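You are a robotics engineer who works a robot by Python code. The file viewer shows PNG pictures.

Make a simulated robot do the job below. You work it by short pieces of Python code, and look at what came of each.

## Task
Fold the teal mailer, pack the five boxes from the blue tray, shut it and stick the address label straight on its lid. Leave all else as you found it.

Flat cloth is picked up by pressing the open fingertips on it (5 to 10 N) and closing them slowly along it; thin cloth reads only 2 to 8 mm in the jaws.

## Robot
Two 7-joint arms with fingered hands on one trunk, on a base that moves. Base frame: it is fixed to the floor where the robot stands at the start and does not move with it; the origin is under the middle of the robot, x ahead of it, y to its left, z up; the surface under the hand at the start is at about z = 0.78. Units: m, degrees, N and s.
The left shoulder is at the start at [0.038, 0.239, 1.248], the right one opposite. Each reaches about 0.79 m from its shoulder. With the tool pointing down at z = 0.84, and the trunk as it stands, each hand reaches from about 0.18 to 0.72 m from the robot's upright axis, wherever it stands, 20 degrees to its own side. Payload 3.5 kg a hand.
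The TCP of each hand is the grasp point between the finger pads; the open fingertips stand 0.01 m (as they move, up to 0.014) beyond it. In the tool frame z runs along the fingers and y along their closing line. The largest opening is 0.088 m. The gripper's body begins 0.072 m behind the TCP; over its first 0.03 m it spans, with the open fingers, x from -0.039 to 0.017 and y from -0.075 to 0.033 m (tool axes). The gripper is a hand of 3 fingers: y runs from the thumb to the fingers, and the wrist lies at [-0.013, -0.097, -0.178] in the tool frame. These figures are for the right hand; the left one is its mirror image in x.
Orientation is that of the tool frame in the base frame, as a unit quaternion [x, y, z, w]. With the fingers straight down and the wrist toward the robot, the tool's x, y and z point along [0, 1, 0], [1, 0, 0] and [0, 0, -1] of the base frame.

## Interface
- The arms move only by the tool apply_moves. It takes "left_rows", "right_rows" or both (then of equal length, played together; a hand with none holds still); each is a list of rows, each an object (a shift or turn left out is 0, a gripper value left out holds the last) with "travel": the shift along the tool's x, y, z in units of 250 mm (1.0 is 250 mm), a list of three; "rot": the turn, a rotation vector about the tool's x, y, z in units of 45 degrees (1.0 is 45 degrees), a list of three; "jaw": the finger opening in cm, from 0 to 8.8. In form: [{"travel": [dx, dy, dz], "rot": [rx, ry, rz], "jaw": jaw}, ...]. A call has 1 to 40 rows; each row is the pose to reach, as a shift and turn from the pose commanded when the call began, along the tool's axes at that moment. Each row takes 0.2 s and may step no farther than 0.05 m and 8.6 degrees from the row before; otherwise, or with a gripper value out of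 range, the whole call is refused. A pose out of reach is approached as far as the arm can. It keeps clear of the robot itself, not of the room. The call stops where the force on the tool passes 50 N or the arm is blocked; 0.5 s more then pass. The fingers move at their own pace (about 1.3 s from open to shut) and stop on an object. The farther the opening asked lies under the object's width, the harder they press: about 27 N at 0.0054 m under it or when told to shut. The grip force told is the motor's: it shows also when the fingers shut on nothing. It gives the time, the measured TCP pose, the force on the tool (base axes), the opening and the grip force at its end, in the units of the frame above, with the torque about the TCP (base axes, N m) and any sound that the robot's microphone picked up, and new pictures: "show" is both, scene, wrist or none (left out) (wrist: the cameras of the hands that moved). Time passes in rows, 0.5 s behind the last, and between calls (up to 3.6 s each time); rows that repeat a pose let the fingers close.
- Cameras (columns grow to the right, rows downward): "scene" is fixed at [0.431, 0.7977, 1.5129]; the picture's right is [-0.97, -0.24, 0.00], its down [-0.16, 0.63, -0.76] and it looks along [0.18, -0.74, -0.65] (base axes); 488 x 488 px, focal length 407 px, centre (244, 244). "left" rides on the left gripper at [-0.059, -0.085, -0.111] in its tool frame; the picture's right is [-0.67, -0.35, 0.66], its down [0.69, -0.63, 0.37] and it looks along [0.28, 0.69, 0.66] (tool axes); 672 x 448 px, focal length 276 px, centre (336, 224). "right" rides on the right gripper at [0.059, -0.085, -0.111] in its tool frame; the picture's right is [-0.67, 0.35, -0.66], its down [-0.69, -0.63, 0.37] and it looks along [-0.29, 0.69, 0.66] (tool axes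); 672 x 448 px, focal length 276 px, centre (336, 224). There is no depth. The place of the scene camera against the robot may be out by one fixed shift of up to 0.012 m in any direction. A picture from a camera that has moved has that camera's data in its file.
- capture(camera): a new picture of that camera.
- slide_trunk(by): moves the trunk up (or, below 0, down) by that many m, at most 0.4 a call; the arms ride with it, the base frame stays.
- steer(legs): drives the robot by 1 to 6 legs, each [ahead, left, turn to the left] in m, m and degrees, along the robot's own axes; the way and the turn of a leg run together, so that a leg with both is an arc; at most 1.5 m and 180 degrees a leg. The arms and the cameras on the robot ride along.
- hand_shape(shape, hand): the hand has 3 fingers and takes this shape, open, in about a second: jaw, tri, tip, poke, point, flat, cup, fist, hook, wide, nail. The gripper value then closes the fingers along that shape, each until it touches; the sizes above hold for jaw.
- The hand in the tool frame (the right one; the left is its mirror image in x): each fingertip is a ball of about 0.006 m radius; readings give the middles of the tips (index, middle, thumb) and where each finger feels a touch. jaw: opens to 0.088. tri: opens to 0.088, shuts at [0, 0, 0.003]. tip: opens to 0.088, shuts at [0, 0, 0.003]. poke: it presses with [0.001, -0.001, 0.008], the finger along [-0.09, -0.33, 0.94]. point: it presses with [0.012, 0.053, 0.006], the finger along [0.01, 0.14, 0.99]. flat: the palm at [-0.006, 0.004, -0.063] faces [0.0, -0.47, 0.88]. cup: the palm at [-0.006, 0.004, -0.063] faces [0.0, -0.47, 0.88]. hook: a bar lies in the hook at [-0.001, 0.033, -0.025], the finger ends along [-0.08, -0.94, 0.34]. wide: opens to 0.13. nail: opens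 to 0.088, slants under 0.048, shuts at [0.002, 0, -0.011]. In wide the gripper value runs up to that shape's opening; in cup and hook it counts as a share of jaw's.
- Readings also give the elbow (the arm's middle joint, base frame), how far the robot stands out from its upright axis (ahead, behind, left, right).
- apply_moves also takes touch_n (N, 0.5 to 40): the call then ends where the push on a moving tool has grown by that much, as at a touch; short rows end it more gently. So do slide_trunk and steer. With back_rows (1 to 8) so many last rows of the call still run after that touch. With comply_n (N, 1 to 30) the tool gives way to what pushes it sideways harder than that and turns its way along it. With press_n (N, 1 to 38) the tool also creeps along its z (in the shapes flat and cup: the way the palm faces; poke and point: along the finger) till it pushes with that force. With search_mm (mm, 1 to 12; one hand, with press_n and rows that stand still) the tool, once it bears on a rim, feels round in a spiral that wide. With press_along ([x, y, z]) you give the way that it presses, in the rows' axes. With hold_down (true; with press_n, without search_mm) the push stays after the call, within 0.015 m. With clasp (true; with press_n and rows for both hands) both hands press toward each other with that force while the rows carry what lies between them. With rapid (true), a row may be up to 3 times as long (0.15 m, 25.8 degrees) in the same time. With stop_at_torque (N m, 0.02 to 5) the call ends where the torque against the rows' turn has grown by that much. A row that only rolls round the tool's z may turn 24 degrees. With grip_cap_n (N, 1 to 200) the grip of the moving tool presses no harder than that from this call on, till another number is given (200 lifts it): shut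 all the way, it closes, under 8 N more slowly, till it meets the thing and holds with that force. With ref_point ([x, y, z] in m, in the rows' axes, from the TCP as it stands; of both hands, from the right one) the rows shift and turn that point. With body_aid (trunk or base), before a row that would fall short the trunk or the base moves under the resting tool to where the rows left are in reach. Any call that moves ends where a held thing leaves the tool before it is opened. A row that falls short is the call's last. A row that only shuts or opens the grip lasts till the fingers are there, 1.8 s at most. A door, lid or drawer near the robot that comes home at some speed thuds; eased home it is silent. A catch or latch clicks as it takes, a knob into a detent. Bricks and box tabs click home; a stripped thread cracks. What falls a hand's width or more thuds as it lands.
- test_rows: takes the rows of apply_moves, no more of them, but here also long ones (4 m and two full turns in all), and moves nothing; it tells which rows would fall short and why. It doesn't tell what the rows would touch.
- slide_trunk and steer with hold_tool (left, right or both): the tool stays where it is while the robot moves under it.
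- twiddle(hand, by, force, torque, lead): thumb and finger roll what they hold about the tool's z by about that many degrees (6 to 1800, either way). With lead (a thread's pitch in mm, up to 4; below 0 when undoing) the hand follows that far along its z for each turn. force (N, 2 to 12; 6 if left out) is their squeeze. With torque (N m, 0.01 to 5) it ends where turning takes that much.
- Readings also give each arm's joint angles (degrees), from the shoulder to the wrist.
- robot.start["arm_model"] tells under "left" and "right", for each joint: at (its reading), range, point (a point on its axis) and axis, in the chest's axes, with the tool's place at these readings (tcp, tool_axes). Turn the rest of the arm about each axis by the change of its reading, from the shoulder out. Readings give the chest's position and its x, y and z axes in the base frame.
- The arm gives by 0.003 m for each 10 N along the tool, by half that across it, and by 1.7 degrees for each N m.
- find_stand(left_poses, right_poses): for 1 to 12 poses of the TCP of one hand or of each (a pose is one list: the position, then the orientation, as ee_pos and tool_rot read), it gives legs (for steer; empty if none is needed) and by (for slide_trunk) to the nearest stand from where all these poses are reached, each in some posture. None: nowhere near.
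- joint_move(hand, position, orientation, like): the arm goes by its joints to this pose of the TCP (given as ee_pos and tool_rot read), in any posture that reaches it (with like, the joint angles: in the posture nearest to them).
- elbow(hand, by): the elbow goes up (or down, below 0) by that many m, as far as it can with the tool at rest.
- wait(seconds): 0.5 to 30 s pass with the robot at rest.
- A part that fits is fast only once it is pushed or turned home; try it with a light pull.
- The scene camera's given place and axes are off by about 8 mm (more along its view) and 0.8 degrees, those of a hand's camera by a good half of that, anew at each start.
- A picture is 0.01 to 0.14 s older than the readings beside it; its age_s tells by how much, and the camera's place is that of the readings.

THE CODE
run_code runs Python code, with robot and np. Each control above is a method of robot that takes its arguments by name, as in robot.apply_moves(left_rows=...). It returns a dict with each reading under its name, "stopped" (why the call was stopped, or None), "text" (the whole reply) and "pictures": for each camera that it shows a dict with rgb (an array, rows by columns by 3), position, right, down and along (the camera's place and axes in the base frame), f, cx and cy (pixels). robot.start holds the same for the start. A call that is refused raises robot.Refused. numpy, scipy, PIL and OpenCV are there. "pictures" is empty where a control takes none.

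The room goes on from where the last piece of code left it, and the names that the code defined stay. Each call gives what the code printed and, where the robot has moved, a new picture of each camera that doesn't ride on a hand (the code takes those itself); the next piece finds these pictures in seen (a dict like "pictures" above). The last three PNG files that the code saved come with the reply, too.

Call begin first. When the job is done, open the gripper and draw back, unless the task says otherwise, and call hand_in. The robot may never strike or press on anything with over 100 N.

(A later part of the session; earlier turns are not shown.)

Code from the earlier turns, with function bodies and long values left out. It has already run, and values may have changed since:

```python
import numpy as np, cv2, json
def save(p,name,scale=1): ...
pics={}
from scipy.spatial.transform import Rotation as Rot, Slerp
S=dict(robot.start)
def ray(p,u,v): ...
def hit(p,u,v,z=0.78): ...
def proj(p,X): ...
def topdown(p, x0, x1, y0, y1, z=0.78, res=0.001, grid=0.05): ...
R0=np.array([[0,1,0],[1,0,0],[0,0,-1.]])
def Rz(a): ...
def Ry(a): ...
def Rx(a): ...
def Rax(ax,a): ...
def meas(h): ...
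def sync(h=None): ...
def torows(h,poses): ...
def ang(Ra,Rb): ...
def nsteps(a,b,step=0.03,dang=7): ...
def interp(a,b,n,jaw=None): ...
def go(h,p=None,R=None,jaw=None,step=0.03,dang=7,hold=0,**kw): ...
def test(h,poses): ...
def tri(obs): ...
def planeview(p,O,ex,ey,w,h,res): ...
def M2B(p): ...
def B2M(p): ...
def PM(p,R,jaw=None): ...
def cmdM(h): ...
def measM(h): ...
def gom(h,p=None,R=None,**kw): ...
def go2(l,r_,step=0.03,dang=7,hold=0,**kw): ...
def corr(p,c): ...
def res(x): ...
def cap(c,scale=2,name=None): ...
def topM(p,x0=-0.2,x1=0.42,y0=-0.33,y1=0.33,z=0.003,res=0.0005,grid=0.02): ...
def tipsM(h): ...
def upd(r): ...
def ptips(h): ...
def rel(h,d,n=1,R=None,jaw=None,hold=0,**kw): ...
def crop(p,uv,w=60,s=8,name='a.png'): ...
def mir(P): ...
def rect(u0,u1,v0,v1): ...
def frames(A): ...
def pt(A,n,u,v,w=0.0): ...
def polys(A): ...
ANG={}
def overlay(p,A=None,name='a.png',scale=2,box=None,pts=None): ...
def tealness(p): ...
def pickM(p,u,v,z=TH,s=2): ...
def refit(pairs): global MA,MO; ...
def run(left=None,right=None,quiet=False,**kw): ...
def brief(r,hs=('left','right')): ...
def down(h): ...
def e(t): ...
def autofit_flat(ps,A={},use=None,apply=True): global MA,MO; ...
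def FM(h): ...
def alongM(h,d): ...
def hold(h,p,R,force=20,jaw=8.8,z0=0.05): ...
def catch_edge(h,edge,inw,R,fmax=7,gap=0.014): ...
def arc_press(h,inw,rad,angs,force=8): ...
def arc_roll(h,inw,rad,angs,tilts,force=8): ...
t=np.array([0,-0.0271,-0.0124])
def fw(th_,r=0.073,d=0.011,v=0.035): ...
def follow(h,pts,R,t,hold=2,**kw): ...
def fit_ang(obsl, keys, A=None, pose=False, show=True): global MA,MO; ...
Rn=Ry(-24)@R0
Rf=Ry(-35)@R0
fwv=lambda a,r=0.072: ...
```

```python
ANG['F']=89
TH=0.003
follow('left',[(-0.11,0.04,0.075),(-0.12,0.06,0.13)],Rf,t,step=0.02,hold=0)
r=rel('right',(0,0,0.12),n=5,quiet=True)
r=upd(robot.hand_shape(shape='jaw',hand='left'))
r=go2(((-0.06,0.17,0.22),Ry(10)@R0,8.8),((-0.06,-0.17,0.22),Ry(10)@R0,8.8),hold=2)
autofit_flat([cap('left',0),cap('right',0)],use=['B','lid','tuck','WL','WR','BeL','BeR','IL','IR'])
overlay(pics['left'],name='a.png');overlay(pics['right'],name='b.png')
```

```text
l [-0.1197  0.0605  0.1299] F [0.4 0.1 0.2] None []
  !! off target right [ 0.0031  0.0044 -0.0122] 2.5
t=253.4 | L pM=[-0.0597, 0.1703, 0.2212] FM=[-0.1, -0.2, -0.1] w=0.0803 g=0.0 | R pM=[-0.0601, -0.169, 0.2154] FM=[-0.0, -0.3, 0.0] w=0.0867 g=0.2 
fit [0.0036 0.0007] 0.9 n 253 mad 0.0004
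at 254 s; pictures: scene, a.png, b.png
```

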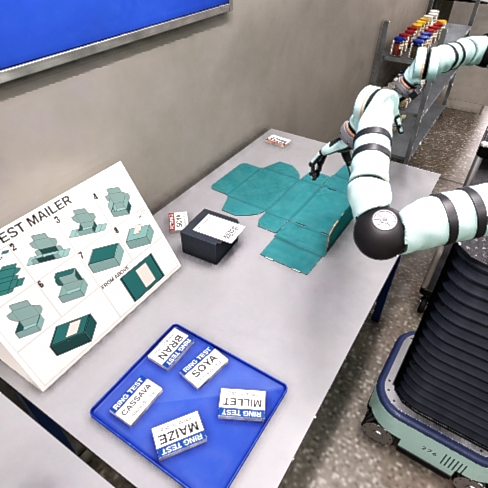

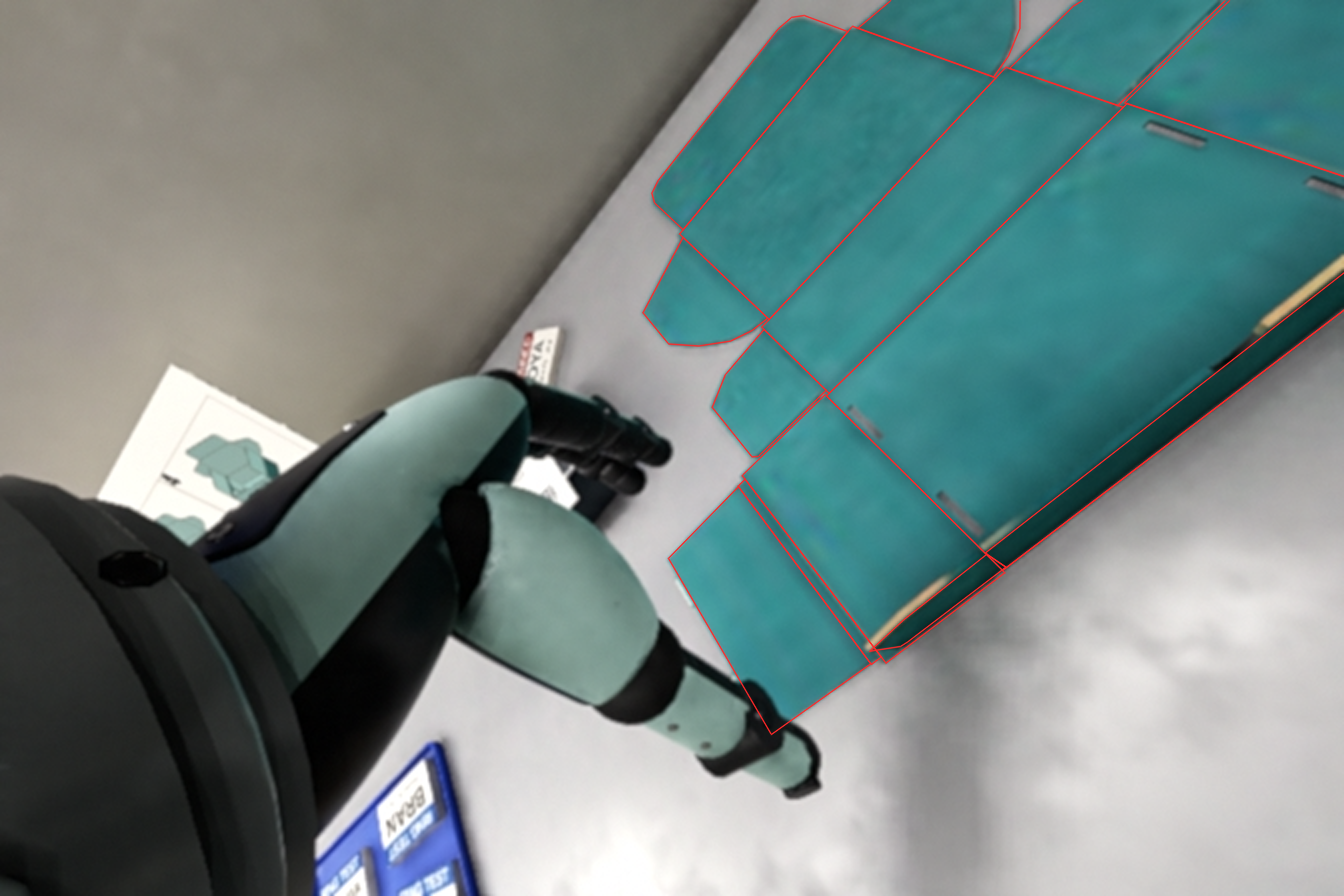

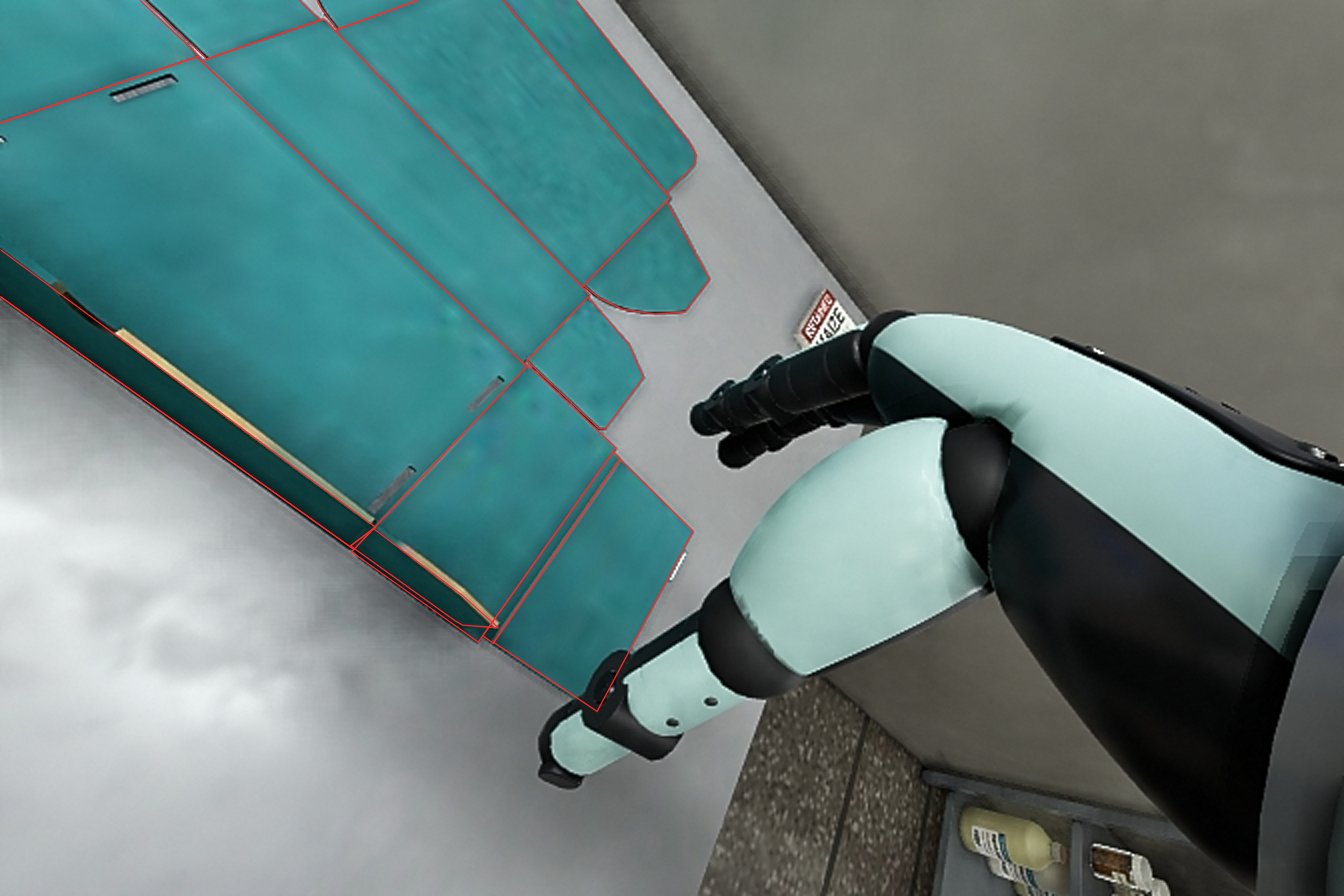

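```python
ANG['F']=91
r=gom('left',(-0.076,0.035,0.12),R0,jaw=4.0,hold=2)
r=gom('left',(-0.076,0.035,0.058),step=0.012,hold=1)
r=gom('left',jaw=0.0,hold=3,grip_cap_n=20); ptips('left')
r=rel('left',(-0.09,0,0.002),n=10,hold=2); ptips('left')
MO=M2B((-0.09,0,0))
def RT(y,z): y=np.array(y,float);z=np.array(z,float);z/=np.linalg.norm(z);y=y-z*(y@z);y/=np.linalg.norm(y);return np.stack([np.cross(y,z),y,z],1)
def Rwall(roll,tilt=0,yaw=0): return Ry(-roll)@Rz(yaw)@Rx(-tilt)@RT((0,0,-1),(0,1,0))
ft=np.array([-0.002,0.0495,0.002])
print(Rwall(0,10),Rwall(90))
for roll in (0,20,45,80):
  for yaw in (0,-20):
    R=Rwall(roll,10,yaw); q=pt({'B':roll},'B',0.178,-0.117,-0.01)+[0,0,0.02*(roll==0)]
    p,Rb,_=PM(q-R@ft,R)
    print(roll,yaw,robot.find_stand(right_poses=[list(p)+list(Rot.from_matrix(Rb).as_quat())])['text'][:200])
print(B2M([S['robot x, y, heading'][0],S['robot x, y, heading'][1],0.78]))
```

```text
t=257.6 | L pM=[-0.0757, 0.0355, 0.121] FM=[0.2, -0.2, -0.1] w=0.0400 g=0.0 
t=259.2 | L pM=[-0.0759, 0.035, 0.0568] FM=[-0.4, -0.0, 0.5] w=0.0398 g=0.0 
t=262.2 | L pM=[-0.076, 0.035, 0.0571] FM=[-0.1, -0.1, 0.2] w=0.0000 g=19.6 
left tips [[-0.073, 0.0308, 0.0553], [-0.073, 0.0473, 0.0527], [-0.0817, 0.0364, 0.0547]] touch [[-0.0764, 0.0307, 0.0546], [-0.0756, 0.0476, 0.0523], [-0.0792, 0.0366, 0.0551]]
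t=264.6 | L pM=[-0.1667, 0.0342, 0.0613] FM=[0.0, 0.4, -0.6] w=0.0000 g=20.1 
left tips [[-0.1631, 0.0291, 0.0592], [-0.1641, 0.0426, 0.0582], [-0.1738, 0.0336, 0.0586]] touch [[-0.1663, 0.0282, 0.0596], [-0.1676, 0.0409, 0.0582], [-0.1691, 0.0337, 0.0595]]
[[ 1.          0.          0.        ]
 [ 0.         -0.17364818  0.98480775]
 [ 0.         -0.98480775 -0.17364818]] [[ 2.22044605e-16  1.00000000e+00  0.00000000e+00]
 [ 0.00000000e+00  0.00000000e+00  1.00000000e+00]
 [ 1.00000000e+00 -2.22044605e-16  0.00000000e+00]]
0 0 legs: []
by: -0.2
0 -20 legs: []
by: -0.1
20 0 legs: []
by: -0.1
20 -20 legs: []
by: -0.1
45 0 legs: []
by: 0.0
45 -20 legs: []
by: 0.0
80 0 legs: []
by: 0.0
80 -20 legs: []
by: 0.0
[-0.44785409 -0.01312383 -0.0005    ]
at 265 s; pictures: scene
```

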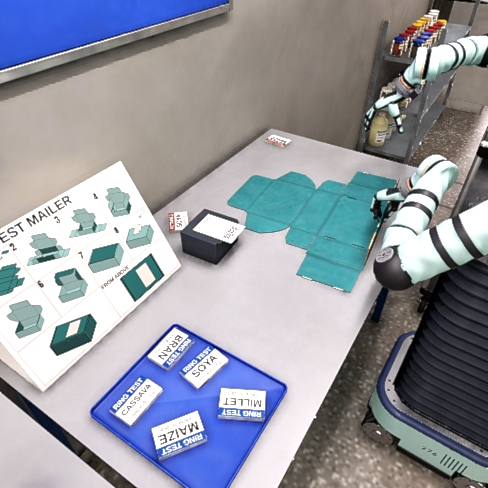

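```python
r=upd(robot.steer(legs=[[0.07,0,0]],hold_tool='left')); sync(); brief(r)
print(B2M([S['robot x, y, heading'][0],S['robot x, y, heading'][1],0.78]))
def rp(roll,q,tilt=10,yaw=-10):
    R=Rwall(roll,tilt,yaw); return PM(np.asarray(q)-R@ft,R)
P=[rp(70,(0.15,-0.24,0.16),30),rp(35,(0.17,-0.22,0.10)),rp(10,(0.178,-0.20,0.03)),rp(10,(0.178,-0.117,0.02))]+[rp(min(a,80),pt({'B':a},'B',0.178,-0.117,-0.01)) for a in (25,45,65,85,100)]
test('right',P)
```

```text
t=267.3 | L pM=[-0.0751, 0.0328, 0.061] FM=[0.0, -0.6, -1.0] w=0.0000 g=20.0 | R pM=[0.0947, -0.1706, 0.2161] FM=[0.3, -0.9, -0.8] w=0.0867 g=0.0 
[-0.37854946 -0.01157209 -0.0005    ]
every row is in reach
right fingertips at the last pose, as now bent (base frame): [[0.346, -0.369, 0.894], [0.346, -0.365, 0.879], [0.261, -0.319, 0.907]]
at 267 s; pictures: scene
```

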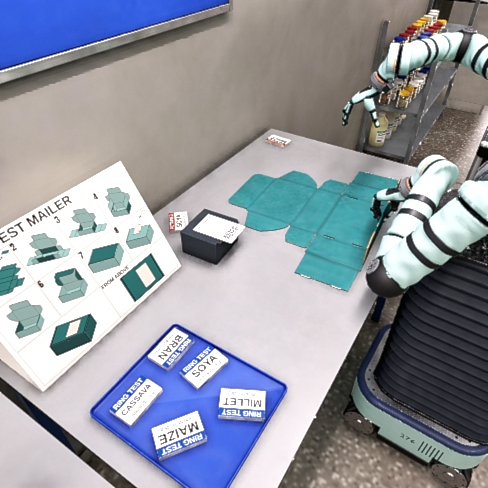

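```python
def arm(h): 
    p,R=measM(h); w=p+R@np.array([-0.013 if h=='right' else 0.013,-0.097,-0.178])
    print(h,'joints',S[h+'_joint angles'],'elbow',np.round(B2M(S[h+'_elbow']),3),'wrist',np.round(w,3))
for q in P[:2]:
    r=go('right',q[0],q[1]); arm('right')
q=rp(10,(0.178,-0.21,0.06)); r=go('right',q[0],q[1],hold=1); arm('right')
overlay(cap('right',0),name='b.png'); overlay(cap('left',0),name='a.png')
```

```text
t=271.5 | R pM=[0.1104, -0.2147, 0.1803] FM=[-0.5, 0.1, -0.2] w=0.0867 g=0.0 
right joints [8.4, 52.7, -16.7, 127.4, 25.5, -35.9, 151.1] elbow [-0.295 -0.483  0.176] wrist [-0.063 -0.316  0.21 ]
t=273.1 | R pM=[0.1448, -0.2136, 0.1427] FM=[-0.3, 0.2, 0.8] w=0.0867 g=0.1 
right joints [37.4, 71.4, -44.4, 105.4, 109.3, -29.2, 109.7] elbow [-0.197 -0.516  0.286] wrist [ 0.04  -0.368  0.223]
t=274.3 | R pM=[0.1724, -0.2039, 0.108] FM=[-0.0, 0.1, 0.2] w=0.0867 g=0.1 
right joints [51.8, 63.7, -53.7, 88.5, 126.6, -54.7, 124.6] elbow [-0.139 -0.487  0.291] wrist [ 0.112 -0.359  0.225]
at 274 s; pictures: scene, b.png, a.png
```

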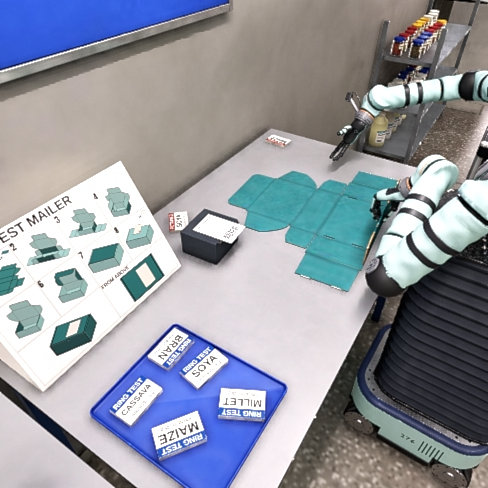

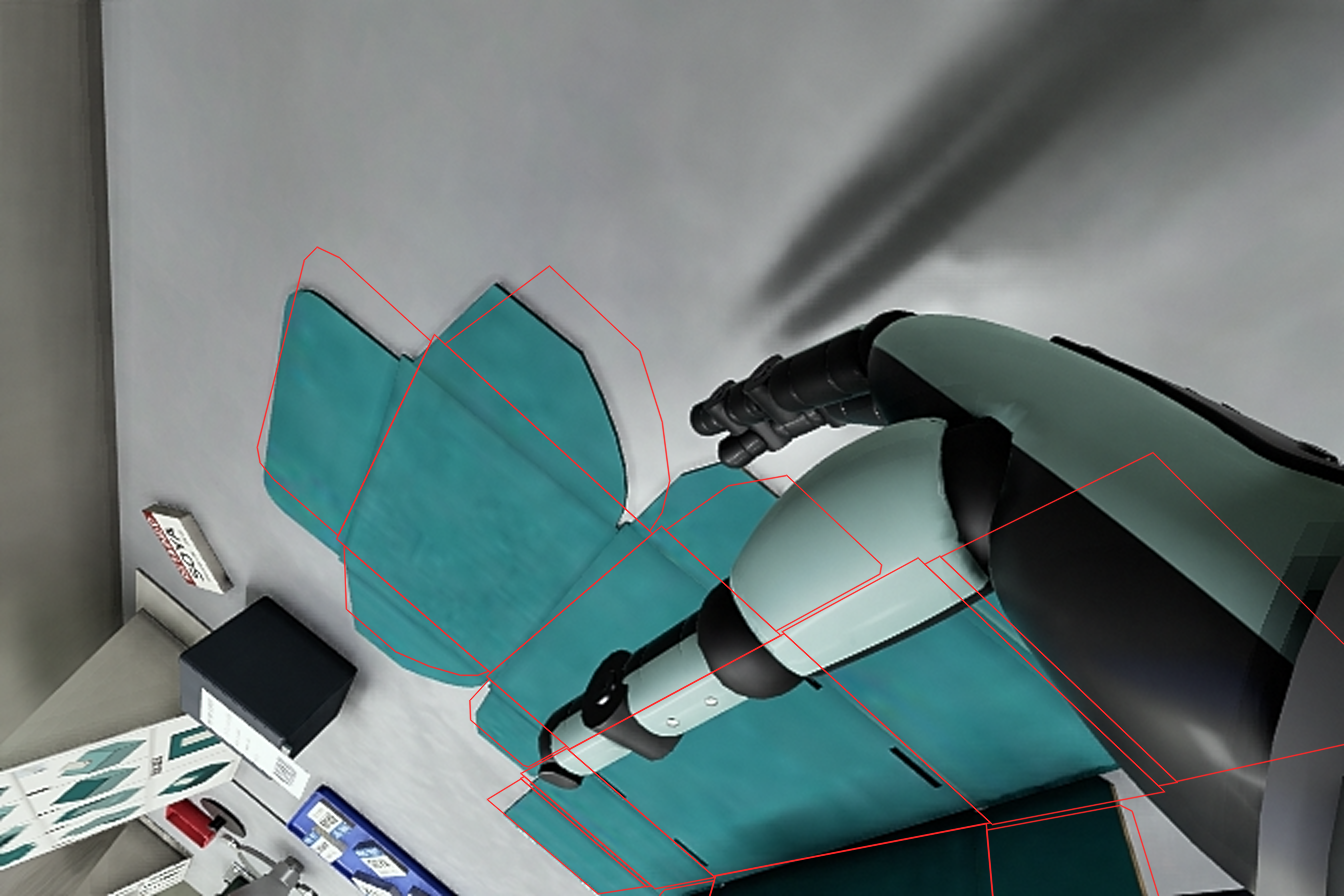

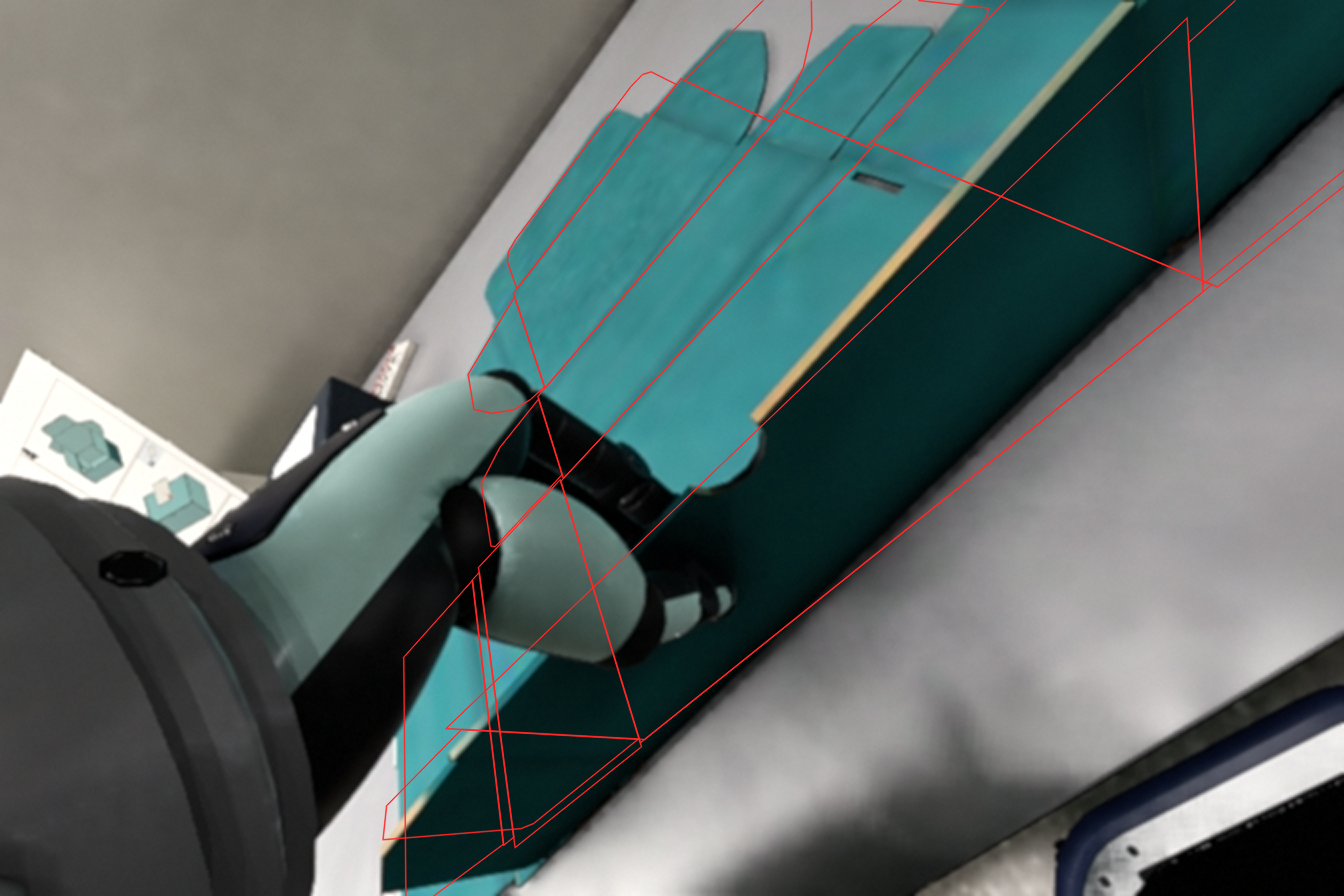

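```python
pl,pr=pics['left'],pics['right']
fit_ang([(pr,'WR',.276,-.181,0,497,285),(pr,'WR',.224,-.181,0,581,351),(pr,'base',-.0405,-.1115,0,914,767),(pl,'base',.0405,-.1115,0,877,182),(pl,'WR',.276,-.181,0,729,30),(pl,'WR',.224,-.181,0,763,31)],[],pose=True)
autofit_flat([pl,pr,cap('scene',0)],use=['B','lid','tuck','WL','WR','BeL','BeR'])
# raise the front about the far edge
c0,Rc=cmdM('left'); piv=np.array([0.386,0,0])
LIFT=[PM(piv+Ry(a)@(c0-piv),Ry(a)@Rc) for a in np.linspace(0,13,14)]
test('left',LIFT[-1:])
r=run(left=LIFT[1:]+[LIFT[-1]]*2); ptips('left')
cap('right');cap('left')
```

```text
{} [4.7 4.5 4.8] res [-3.6, -0.2, -0.6, 3.2, -0.6, -0.7, 1.2, 0.6, 0.8, -1.8, 2.8, -1.2]
fit [-0.0046 -0.0027] 1.14 n 155 mad 0.0007
every row is in reach
left fingertips at the last pose, as now bent (base frame): [[0.289, -0.187, 0.94], [0.293, -0.174, 0.939], [0.281, -0.18, 0.942]]
t=279.1 | L pM=[-0.0472, 0.0417, 0.1612] FM=[-0.2, 0.0, -0.7] w=0.0000 g=19.4 
left tips [[-0.0439, 0.0379, 0.1586], [-0.0436, 0.0512, 0.1577], [-0.0528, 0.0438, 0.1606]] touch [[-0.047, 0.0381, 0.1592], [-0.0471, 0.052, 0.1579], [-0.0497, 0.0428, 0.1599]]
at 279 s; pictures: scene, right.png, left.png
```

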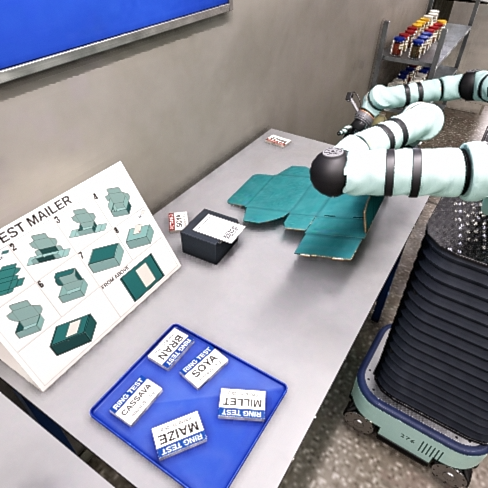

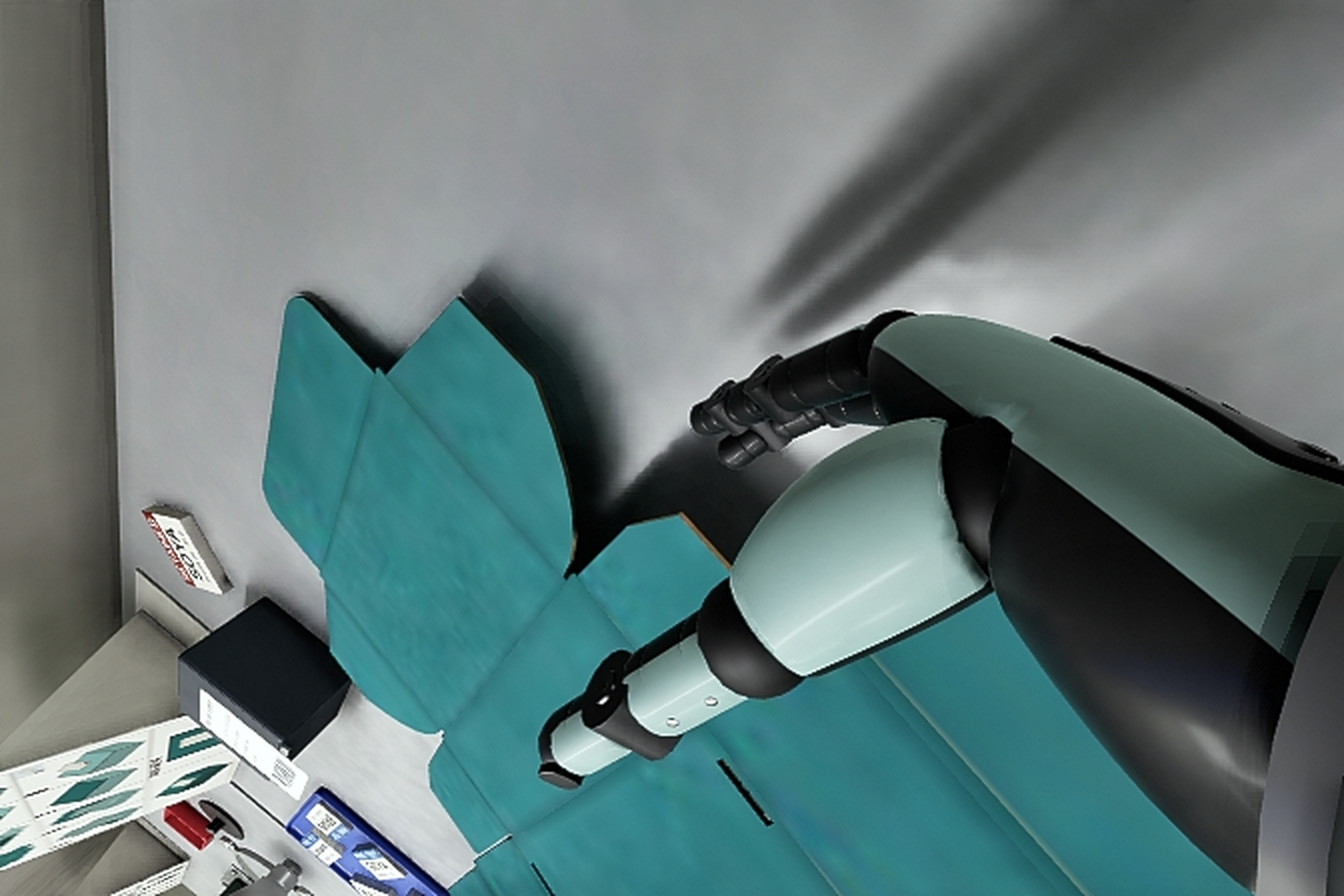

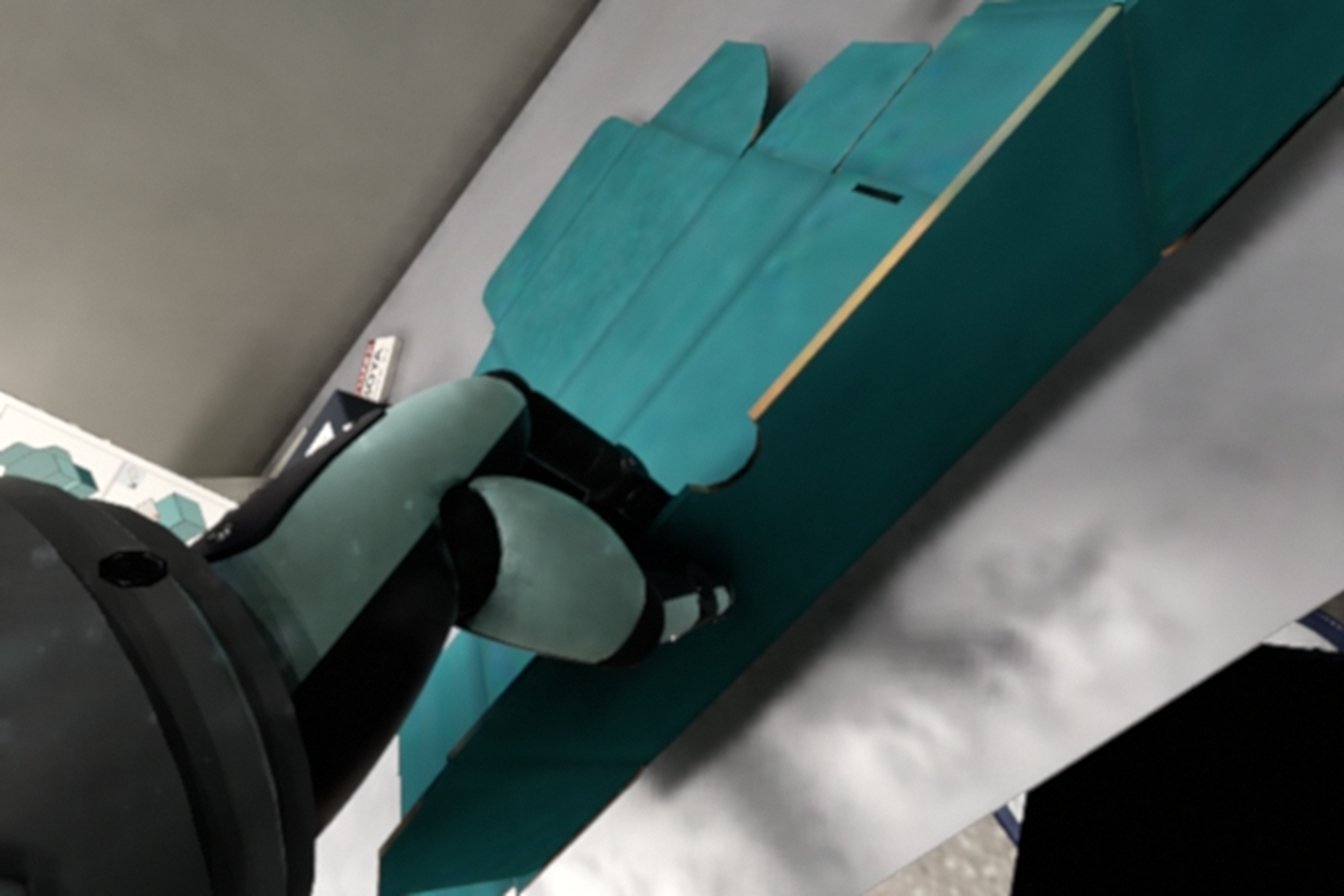

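```python
pl,pr=pics['left'],pics['right']
def triM(o):
    X,e=tri([(p,u/2,v/2) for p,u,v in o]); print(np.round(B2M(X),4),e); return B2M(X)
ap=triM([(pl,748,150),(pr,567,577)]); triM([(pl,762,43),(pr,535,376)]); triM([(pl,727,41),(pr,457,297)]); triM([(pl,853,42),(pr,680,514)])
```

```text
[ 0.1679 -0.1086  0.0464] [array([-0.4, -0.1]), array([ 0.5, -0.1])]
[ 0.2314 -0.1777  0.0323] [array([1.5, 0.4]), array([-2.6,  0.3])]
[ 0.2803 -0.178   0.0214] [array([0.5, 0.2]), array([-1. ,  0.1])]
[ 0.1492 -0.1829  0.0492] [array([ 0.8, -0. ]), array([-1.1,  0.1])]
at 279 s; pictures: none, as the robot has not moved
```

```python
def rp(roll,q,tilt=10,yaw=-8):
    R=Rwall(roll,tilt,yaw); return PM(np.asarray(q)-R@ft,R)
P=[rp(0,(0.178,-0.205,0.019)),rp(0,(0.188,-0.112,0.019))]
test('right',P)
r=go('right',*P[0][:2],step=0.015,hold=1); arm('right'); ptips('right')
r=go('right',*P[1][:2],step=0.01,hold=2); ptips('right')
cap('right')
```

```text
every row is in reach
right fingertips at the last pose, as now bent (base frame): [[0.485, -0.393, 0.8], [0.471, -0.387, 0.799], [0.485, -0.375, 0.898]]
t=280.9 | R pM=[0.1835, -0.1995, 0.0675] FM=[-0.2, 0.4, -0.6] w=0.0867 g=0.1 
right joints [60.4, 48.7, -57.8, 62.9, 137.7, -74.9, 121.0] elbow [-0.13  -0.411  0.268] wrist [ 0.148 -0.354  0.194]
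right tips [[0.1888, -0.2065, 0.0183], [0.1733, -0.204, 0.0175], [0.1855, -0.1897, 0.1164]] touch None
t=283.4 | R pM=[0.1926, -0.1069, 0.0675] FM=[-0.1, -0.1, -0.2] w=0.0879 g=0.0 
right tips [[0.1964, -0.1144, 0.0178], [0.1824, -0.1113, 0.0175], [0.1946, -0.097, 0.1164]] touch None
at 283 s; pictures: scene, right.png
```

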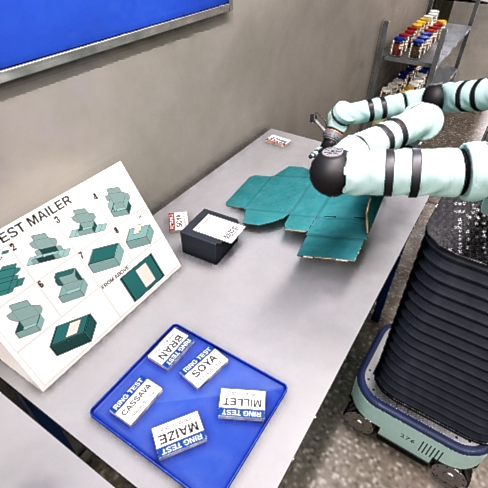

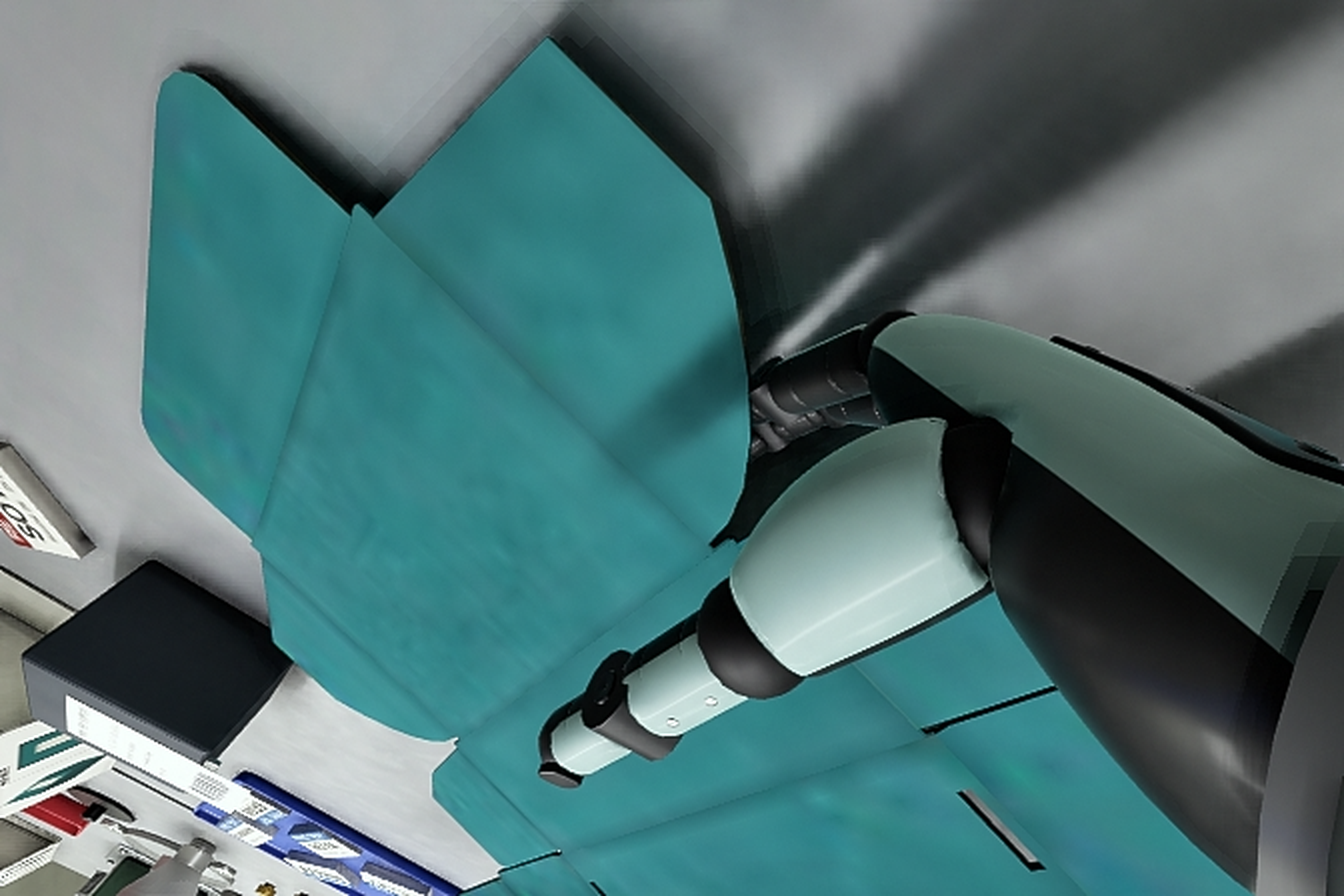

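```python
r=run(left=LIFT[::-1][1:]+[LIFT[0]]*2); ptips('left'); ptips('right')
r=gom('left',jaw=4.0,hold=4)
r=rel('left',(0,0,0.07),n=4)
test('left',[PM((-0.01,0.03,0.13),Rz(-90)@R0),PM((-0.01,0.0,0.01),Rz(-90)@R0)])
overlay(cap('right',0),{'F':91,'B':10},name='b.png');overlay(cap('left',0),{'F':91,'B':10},name='a.png')
```

```text
t=286.6 | L pM=[-0.0718, 0.042, 0.0591] FM=[0.1, -0.4, 0.4] w=0.0000 g=20.1 
left tips [[-0.0677, 0.0355, 0.0561], [-0.0684, 0.0503, 0.0556], [-0.0784, 0.0412, 0.0567]] touch [[-0.0707, 0.0345, 0.056], [-0.0717, 0.0504, 0.0558], [-0.0741, 0.0414, 0.0567]]
right tips [[0.1972, -0.1145, 0.019], [0.1822, -0.1118, 0.0175], [0.1944, -0.0973, 0.1164]] touch [[0.1979, -0.1227, 0.0317], None, None]
t=289.2 | L pM=[-0.0718, 0.042, 0.0591] FM=[-0.0, -0.1, 0.0] w=0.0392 g=0.1 
t=291.1 | L pM=[-0.0716, 0.0409, 0.1243] FM=[-0.1, 0.3, 0.5] w=0.0404 g=0.1 left hand out of reach, approached as far as the arm can: row 4 (row 4: the arm would meet the robot's body; short by 0.007 m and 0.0 degrees)
left hand would fall short: row 1 (row 1: the arm would meet the robot's body; short by 0.057 m and 76.0 degrees; another posture of the arm reaches the last pose; with body_aid the robot looks for a place from which the rows are in reach)
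left fingertips at the last pose, as now bent (base frame): [[0.301, -0.255, 0.784], [0.315, -0.259, 0.784], [0.319, -0.205, 0.784]]
at 291 s; pictures: scene, b.png, a.png
```

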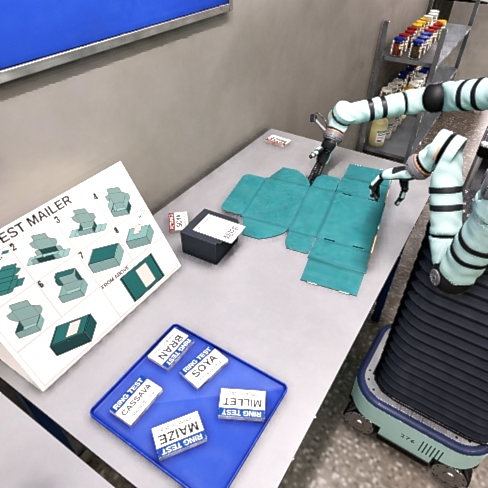

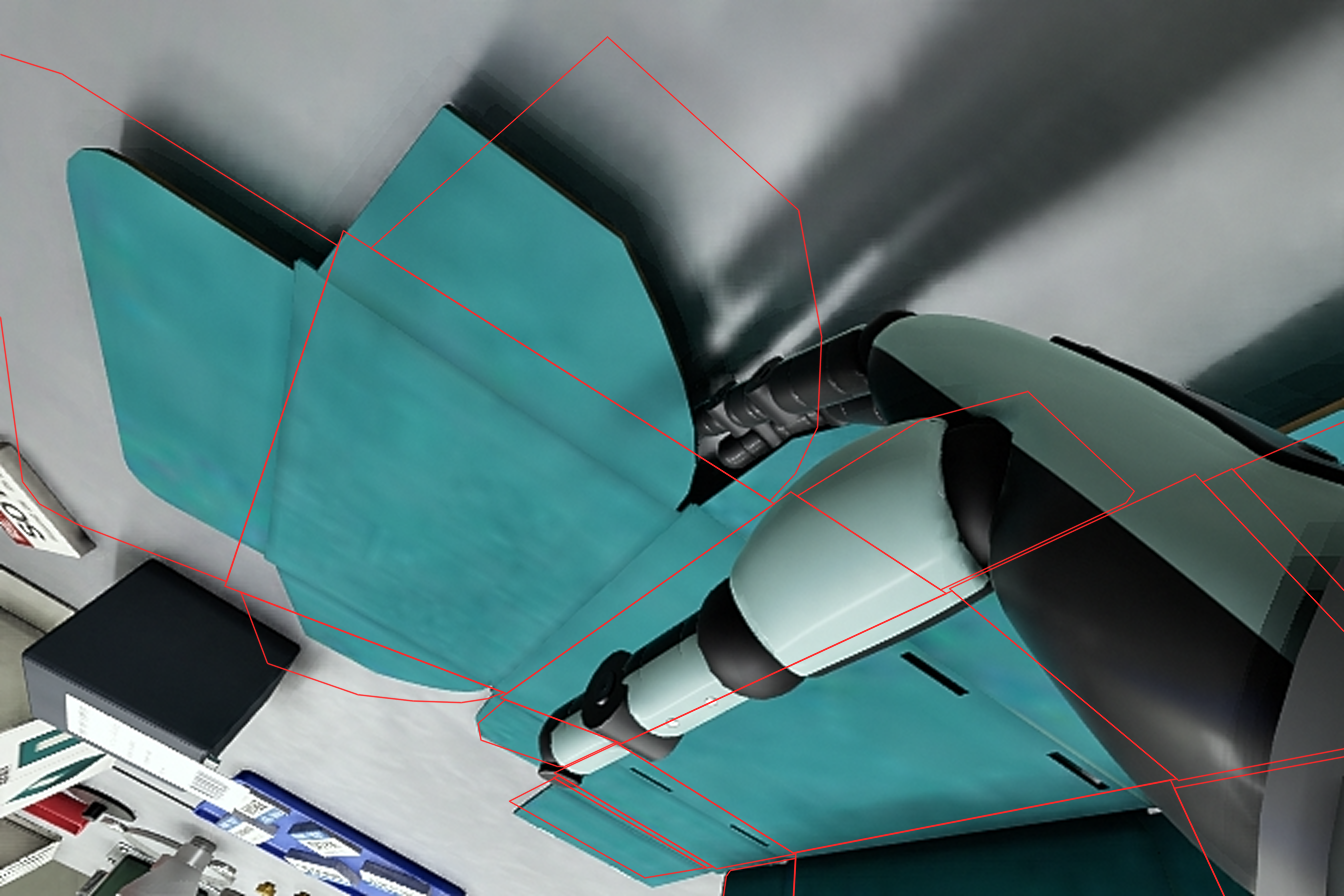

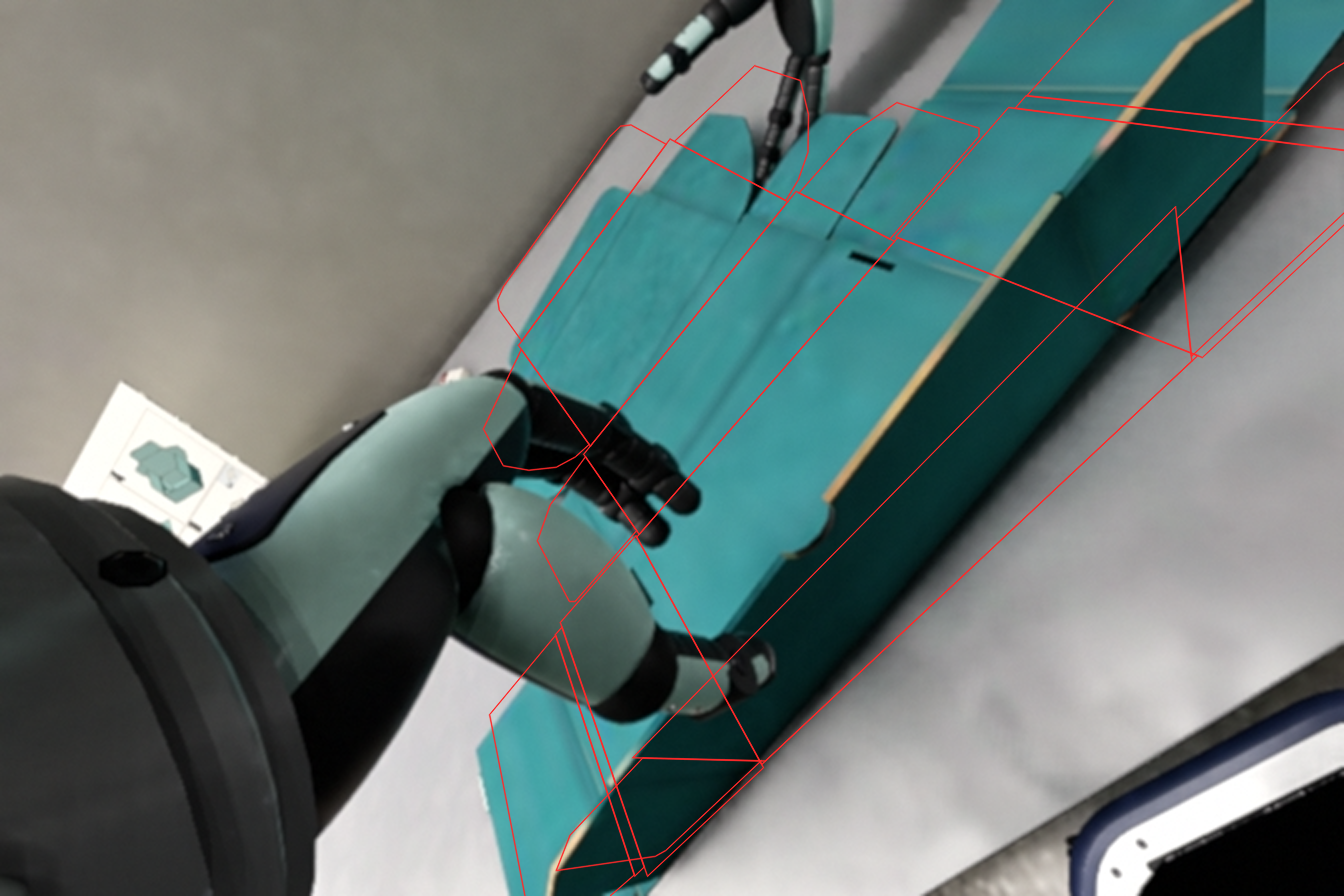

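```python
r=rel('right',(0.012,0.028,-0.004),n=6,hold=2); ptips('right')
arm('left')
r=gom('left',(-0.03,0.09,0.14),hold=1)
r=upd(robot.elbow(hand='left',by=0.15)); sync('left'); brief(r); arm('left')
test('left',[PM((-0.01,0.06,0.14),Rz(-90)@R0),PM((-0.01,0.0,0.01),Rz(-90)@R0)])
cap('right');cap('left')
```

```text
t=292.8 | R pM=[0.2028, -0.0777, 0.0648] FM=[0.3, -0.6, -1.0] w=0.0870 g=0.1 
right tips [[0.2072, -0.0846, 0.0166], [0.1926, -0.0822, 0.0148], [0.2047, -0.0678, 0.1137]] touch [None, [0.1862, -0.0997, 0.0178], None]
left joints [10.8, -6.4, -46.2, 143.6, 40.5, -165.2, 99.7] elbow [-0.276  0.199  0.072] wrist [-0.167  0.064  0.302]
  !! off target left [-0.0407 -0.0294 -0.0132] 0.2
t=293.4 | L pM=[-0.062, 0.0514, 0.1268] FM=[-0.8, -0.1, 0.0] w=0.0404 g=0.2 left hand out of reach, approached as far as the arm can: row 1 (row 1: the arm would meet the robot's body; short by 0.008 m and 0.0 degrees)
t=293.9 | L pM=[-0.0623, 0.0512, 0.1269] FM=[0.2, -0.7, 0.2] w=0.0404 g=0.0 | R pM=[0.2027, -0.0778, 0.0648] FM=[-0.0, -0.2, -0.5] w=0.0870 g=0.0 left hand out of reach, approached as far as the arm can: row 1
left joints [11.3, -6.1, -43.0, 144.2, 42.1, -164.8, 97.5] elbow [-0.27   0.199  0.071] wrist [-0.158  0.074  0.305]
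left hand would fall short: row 1, 2 (row 1: the arm would meet the robot's body; short by 0.054 m and 84.0 degrees; another posture of the arm reaches the last pose; with body_aid the robot looks for a place from which the rows are in reach)
left fingertips at the last pose, as now bent (base frame): [[0.3, -0.255, 0.787], [0.314, -0.259, 0.787], [0.318, -0.205, 0.787]]
at 294 s; pictures: scene, right.png, left.png
```

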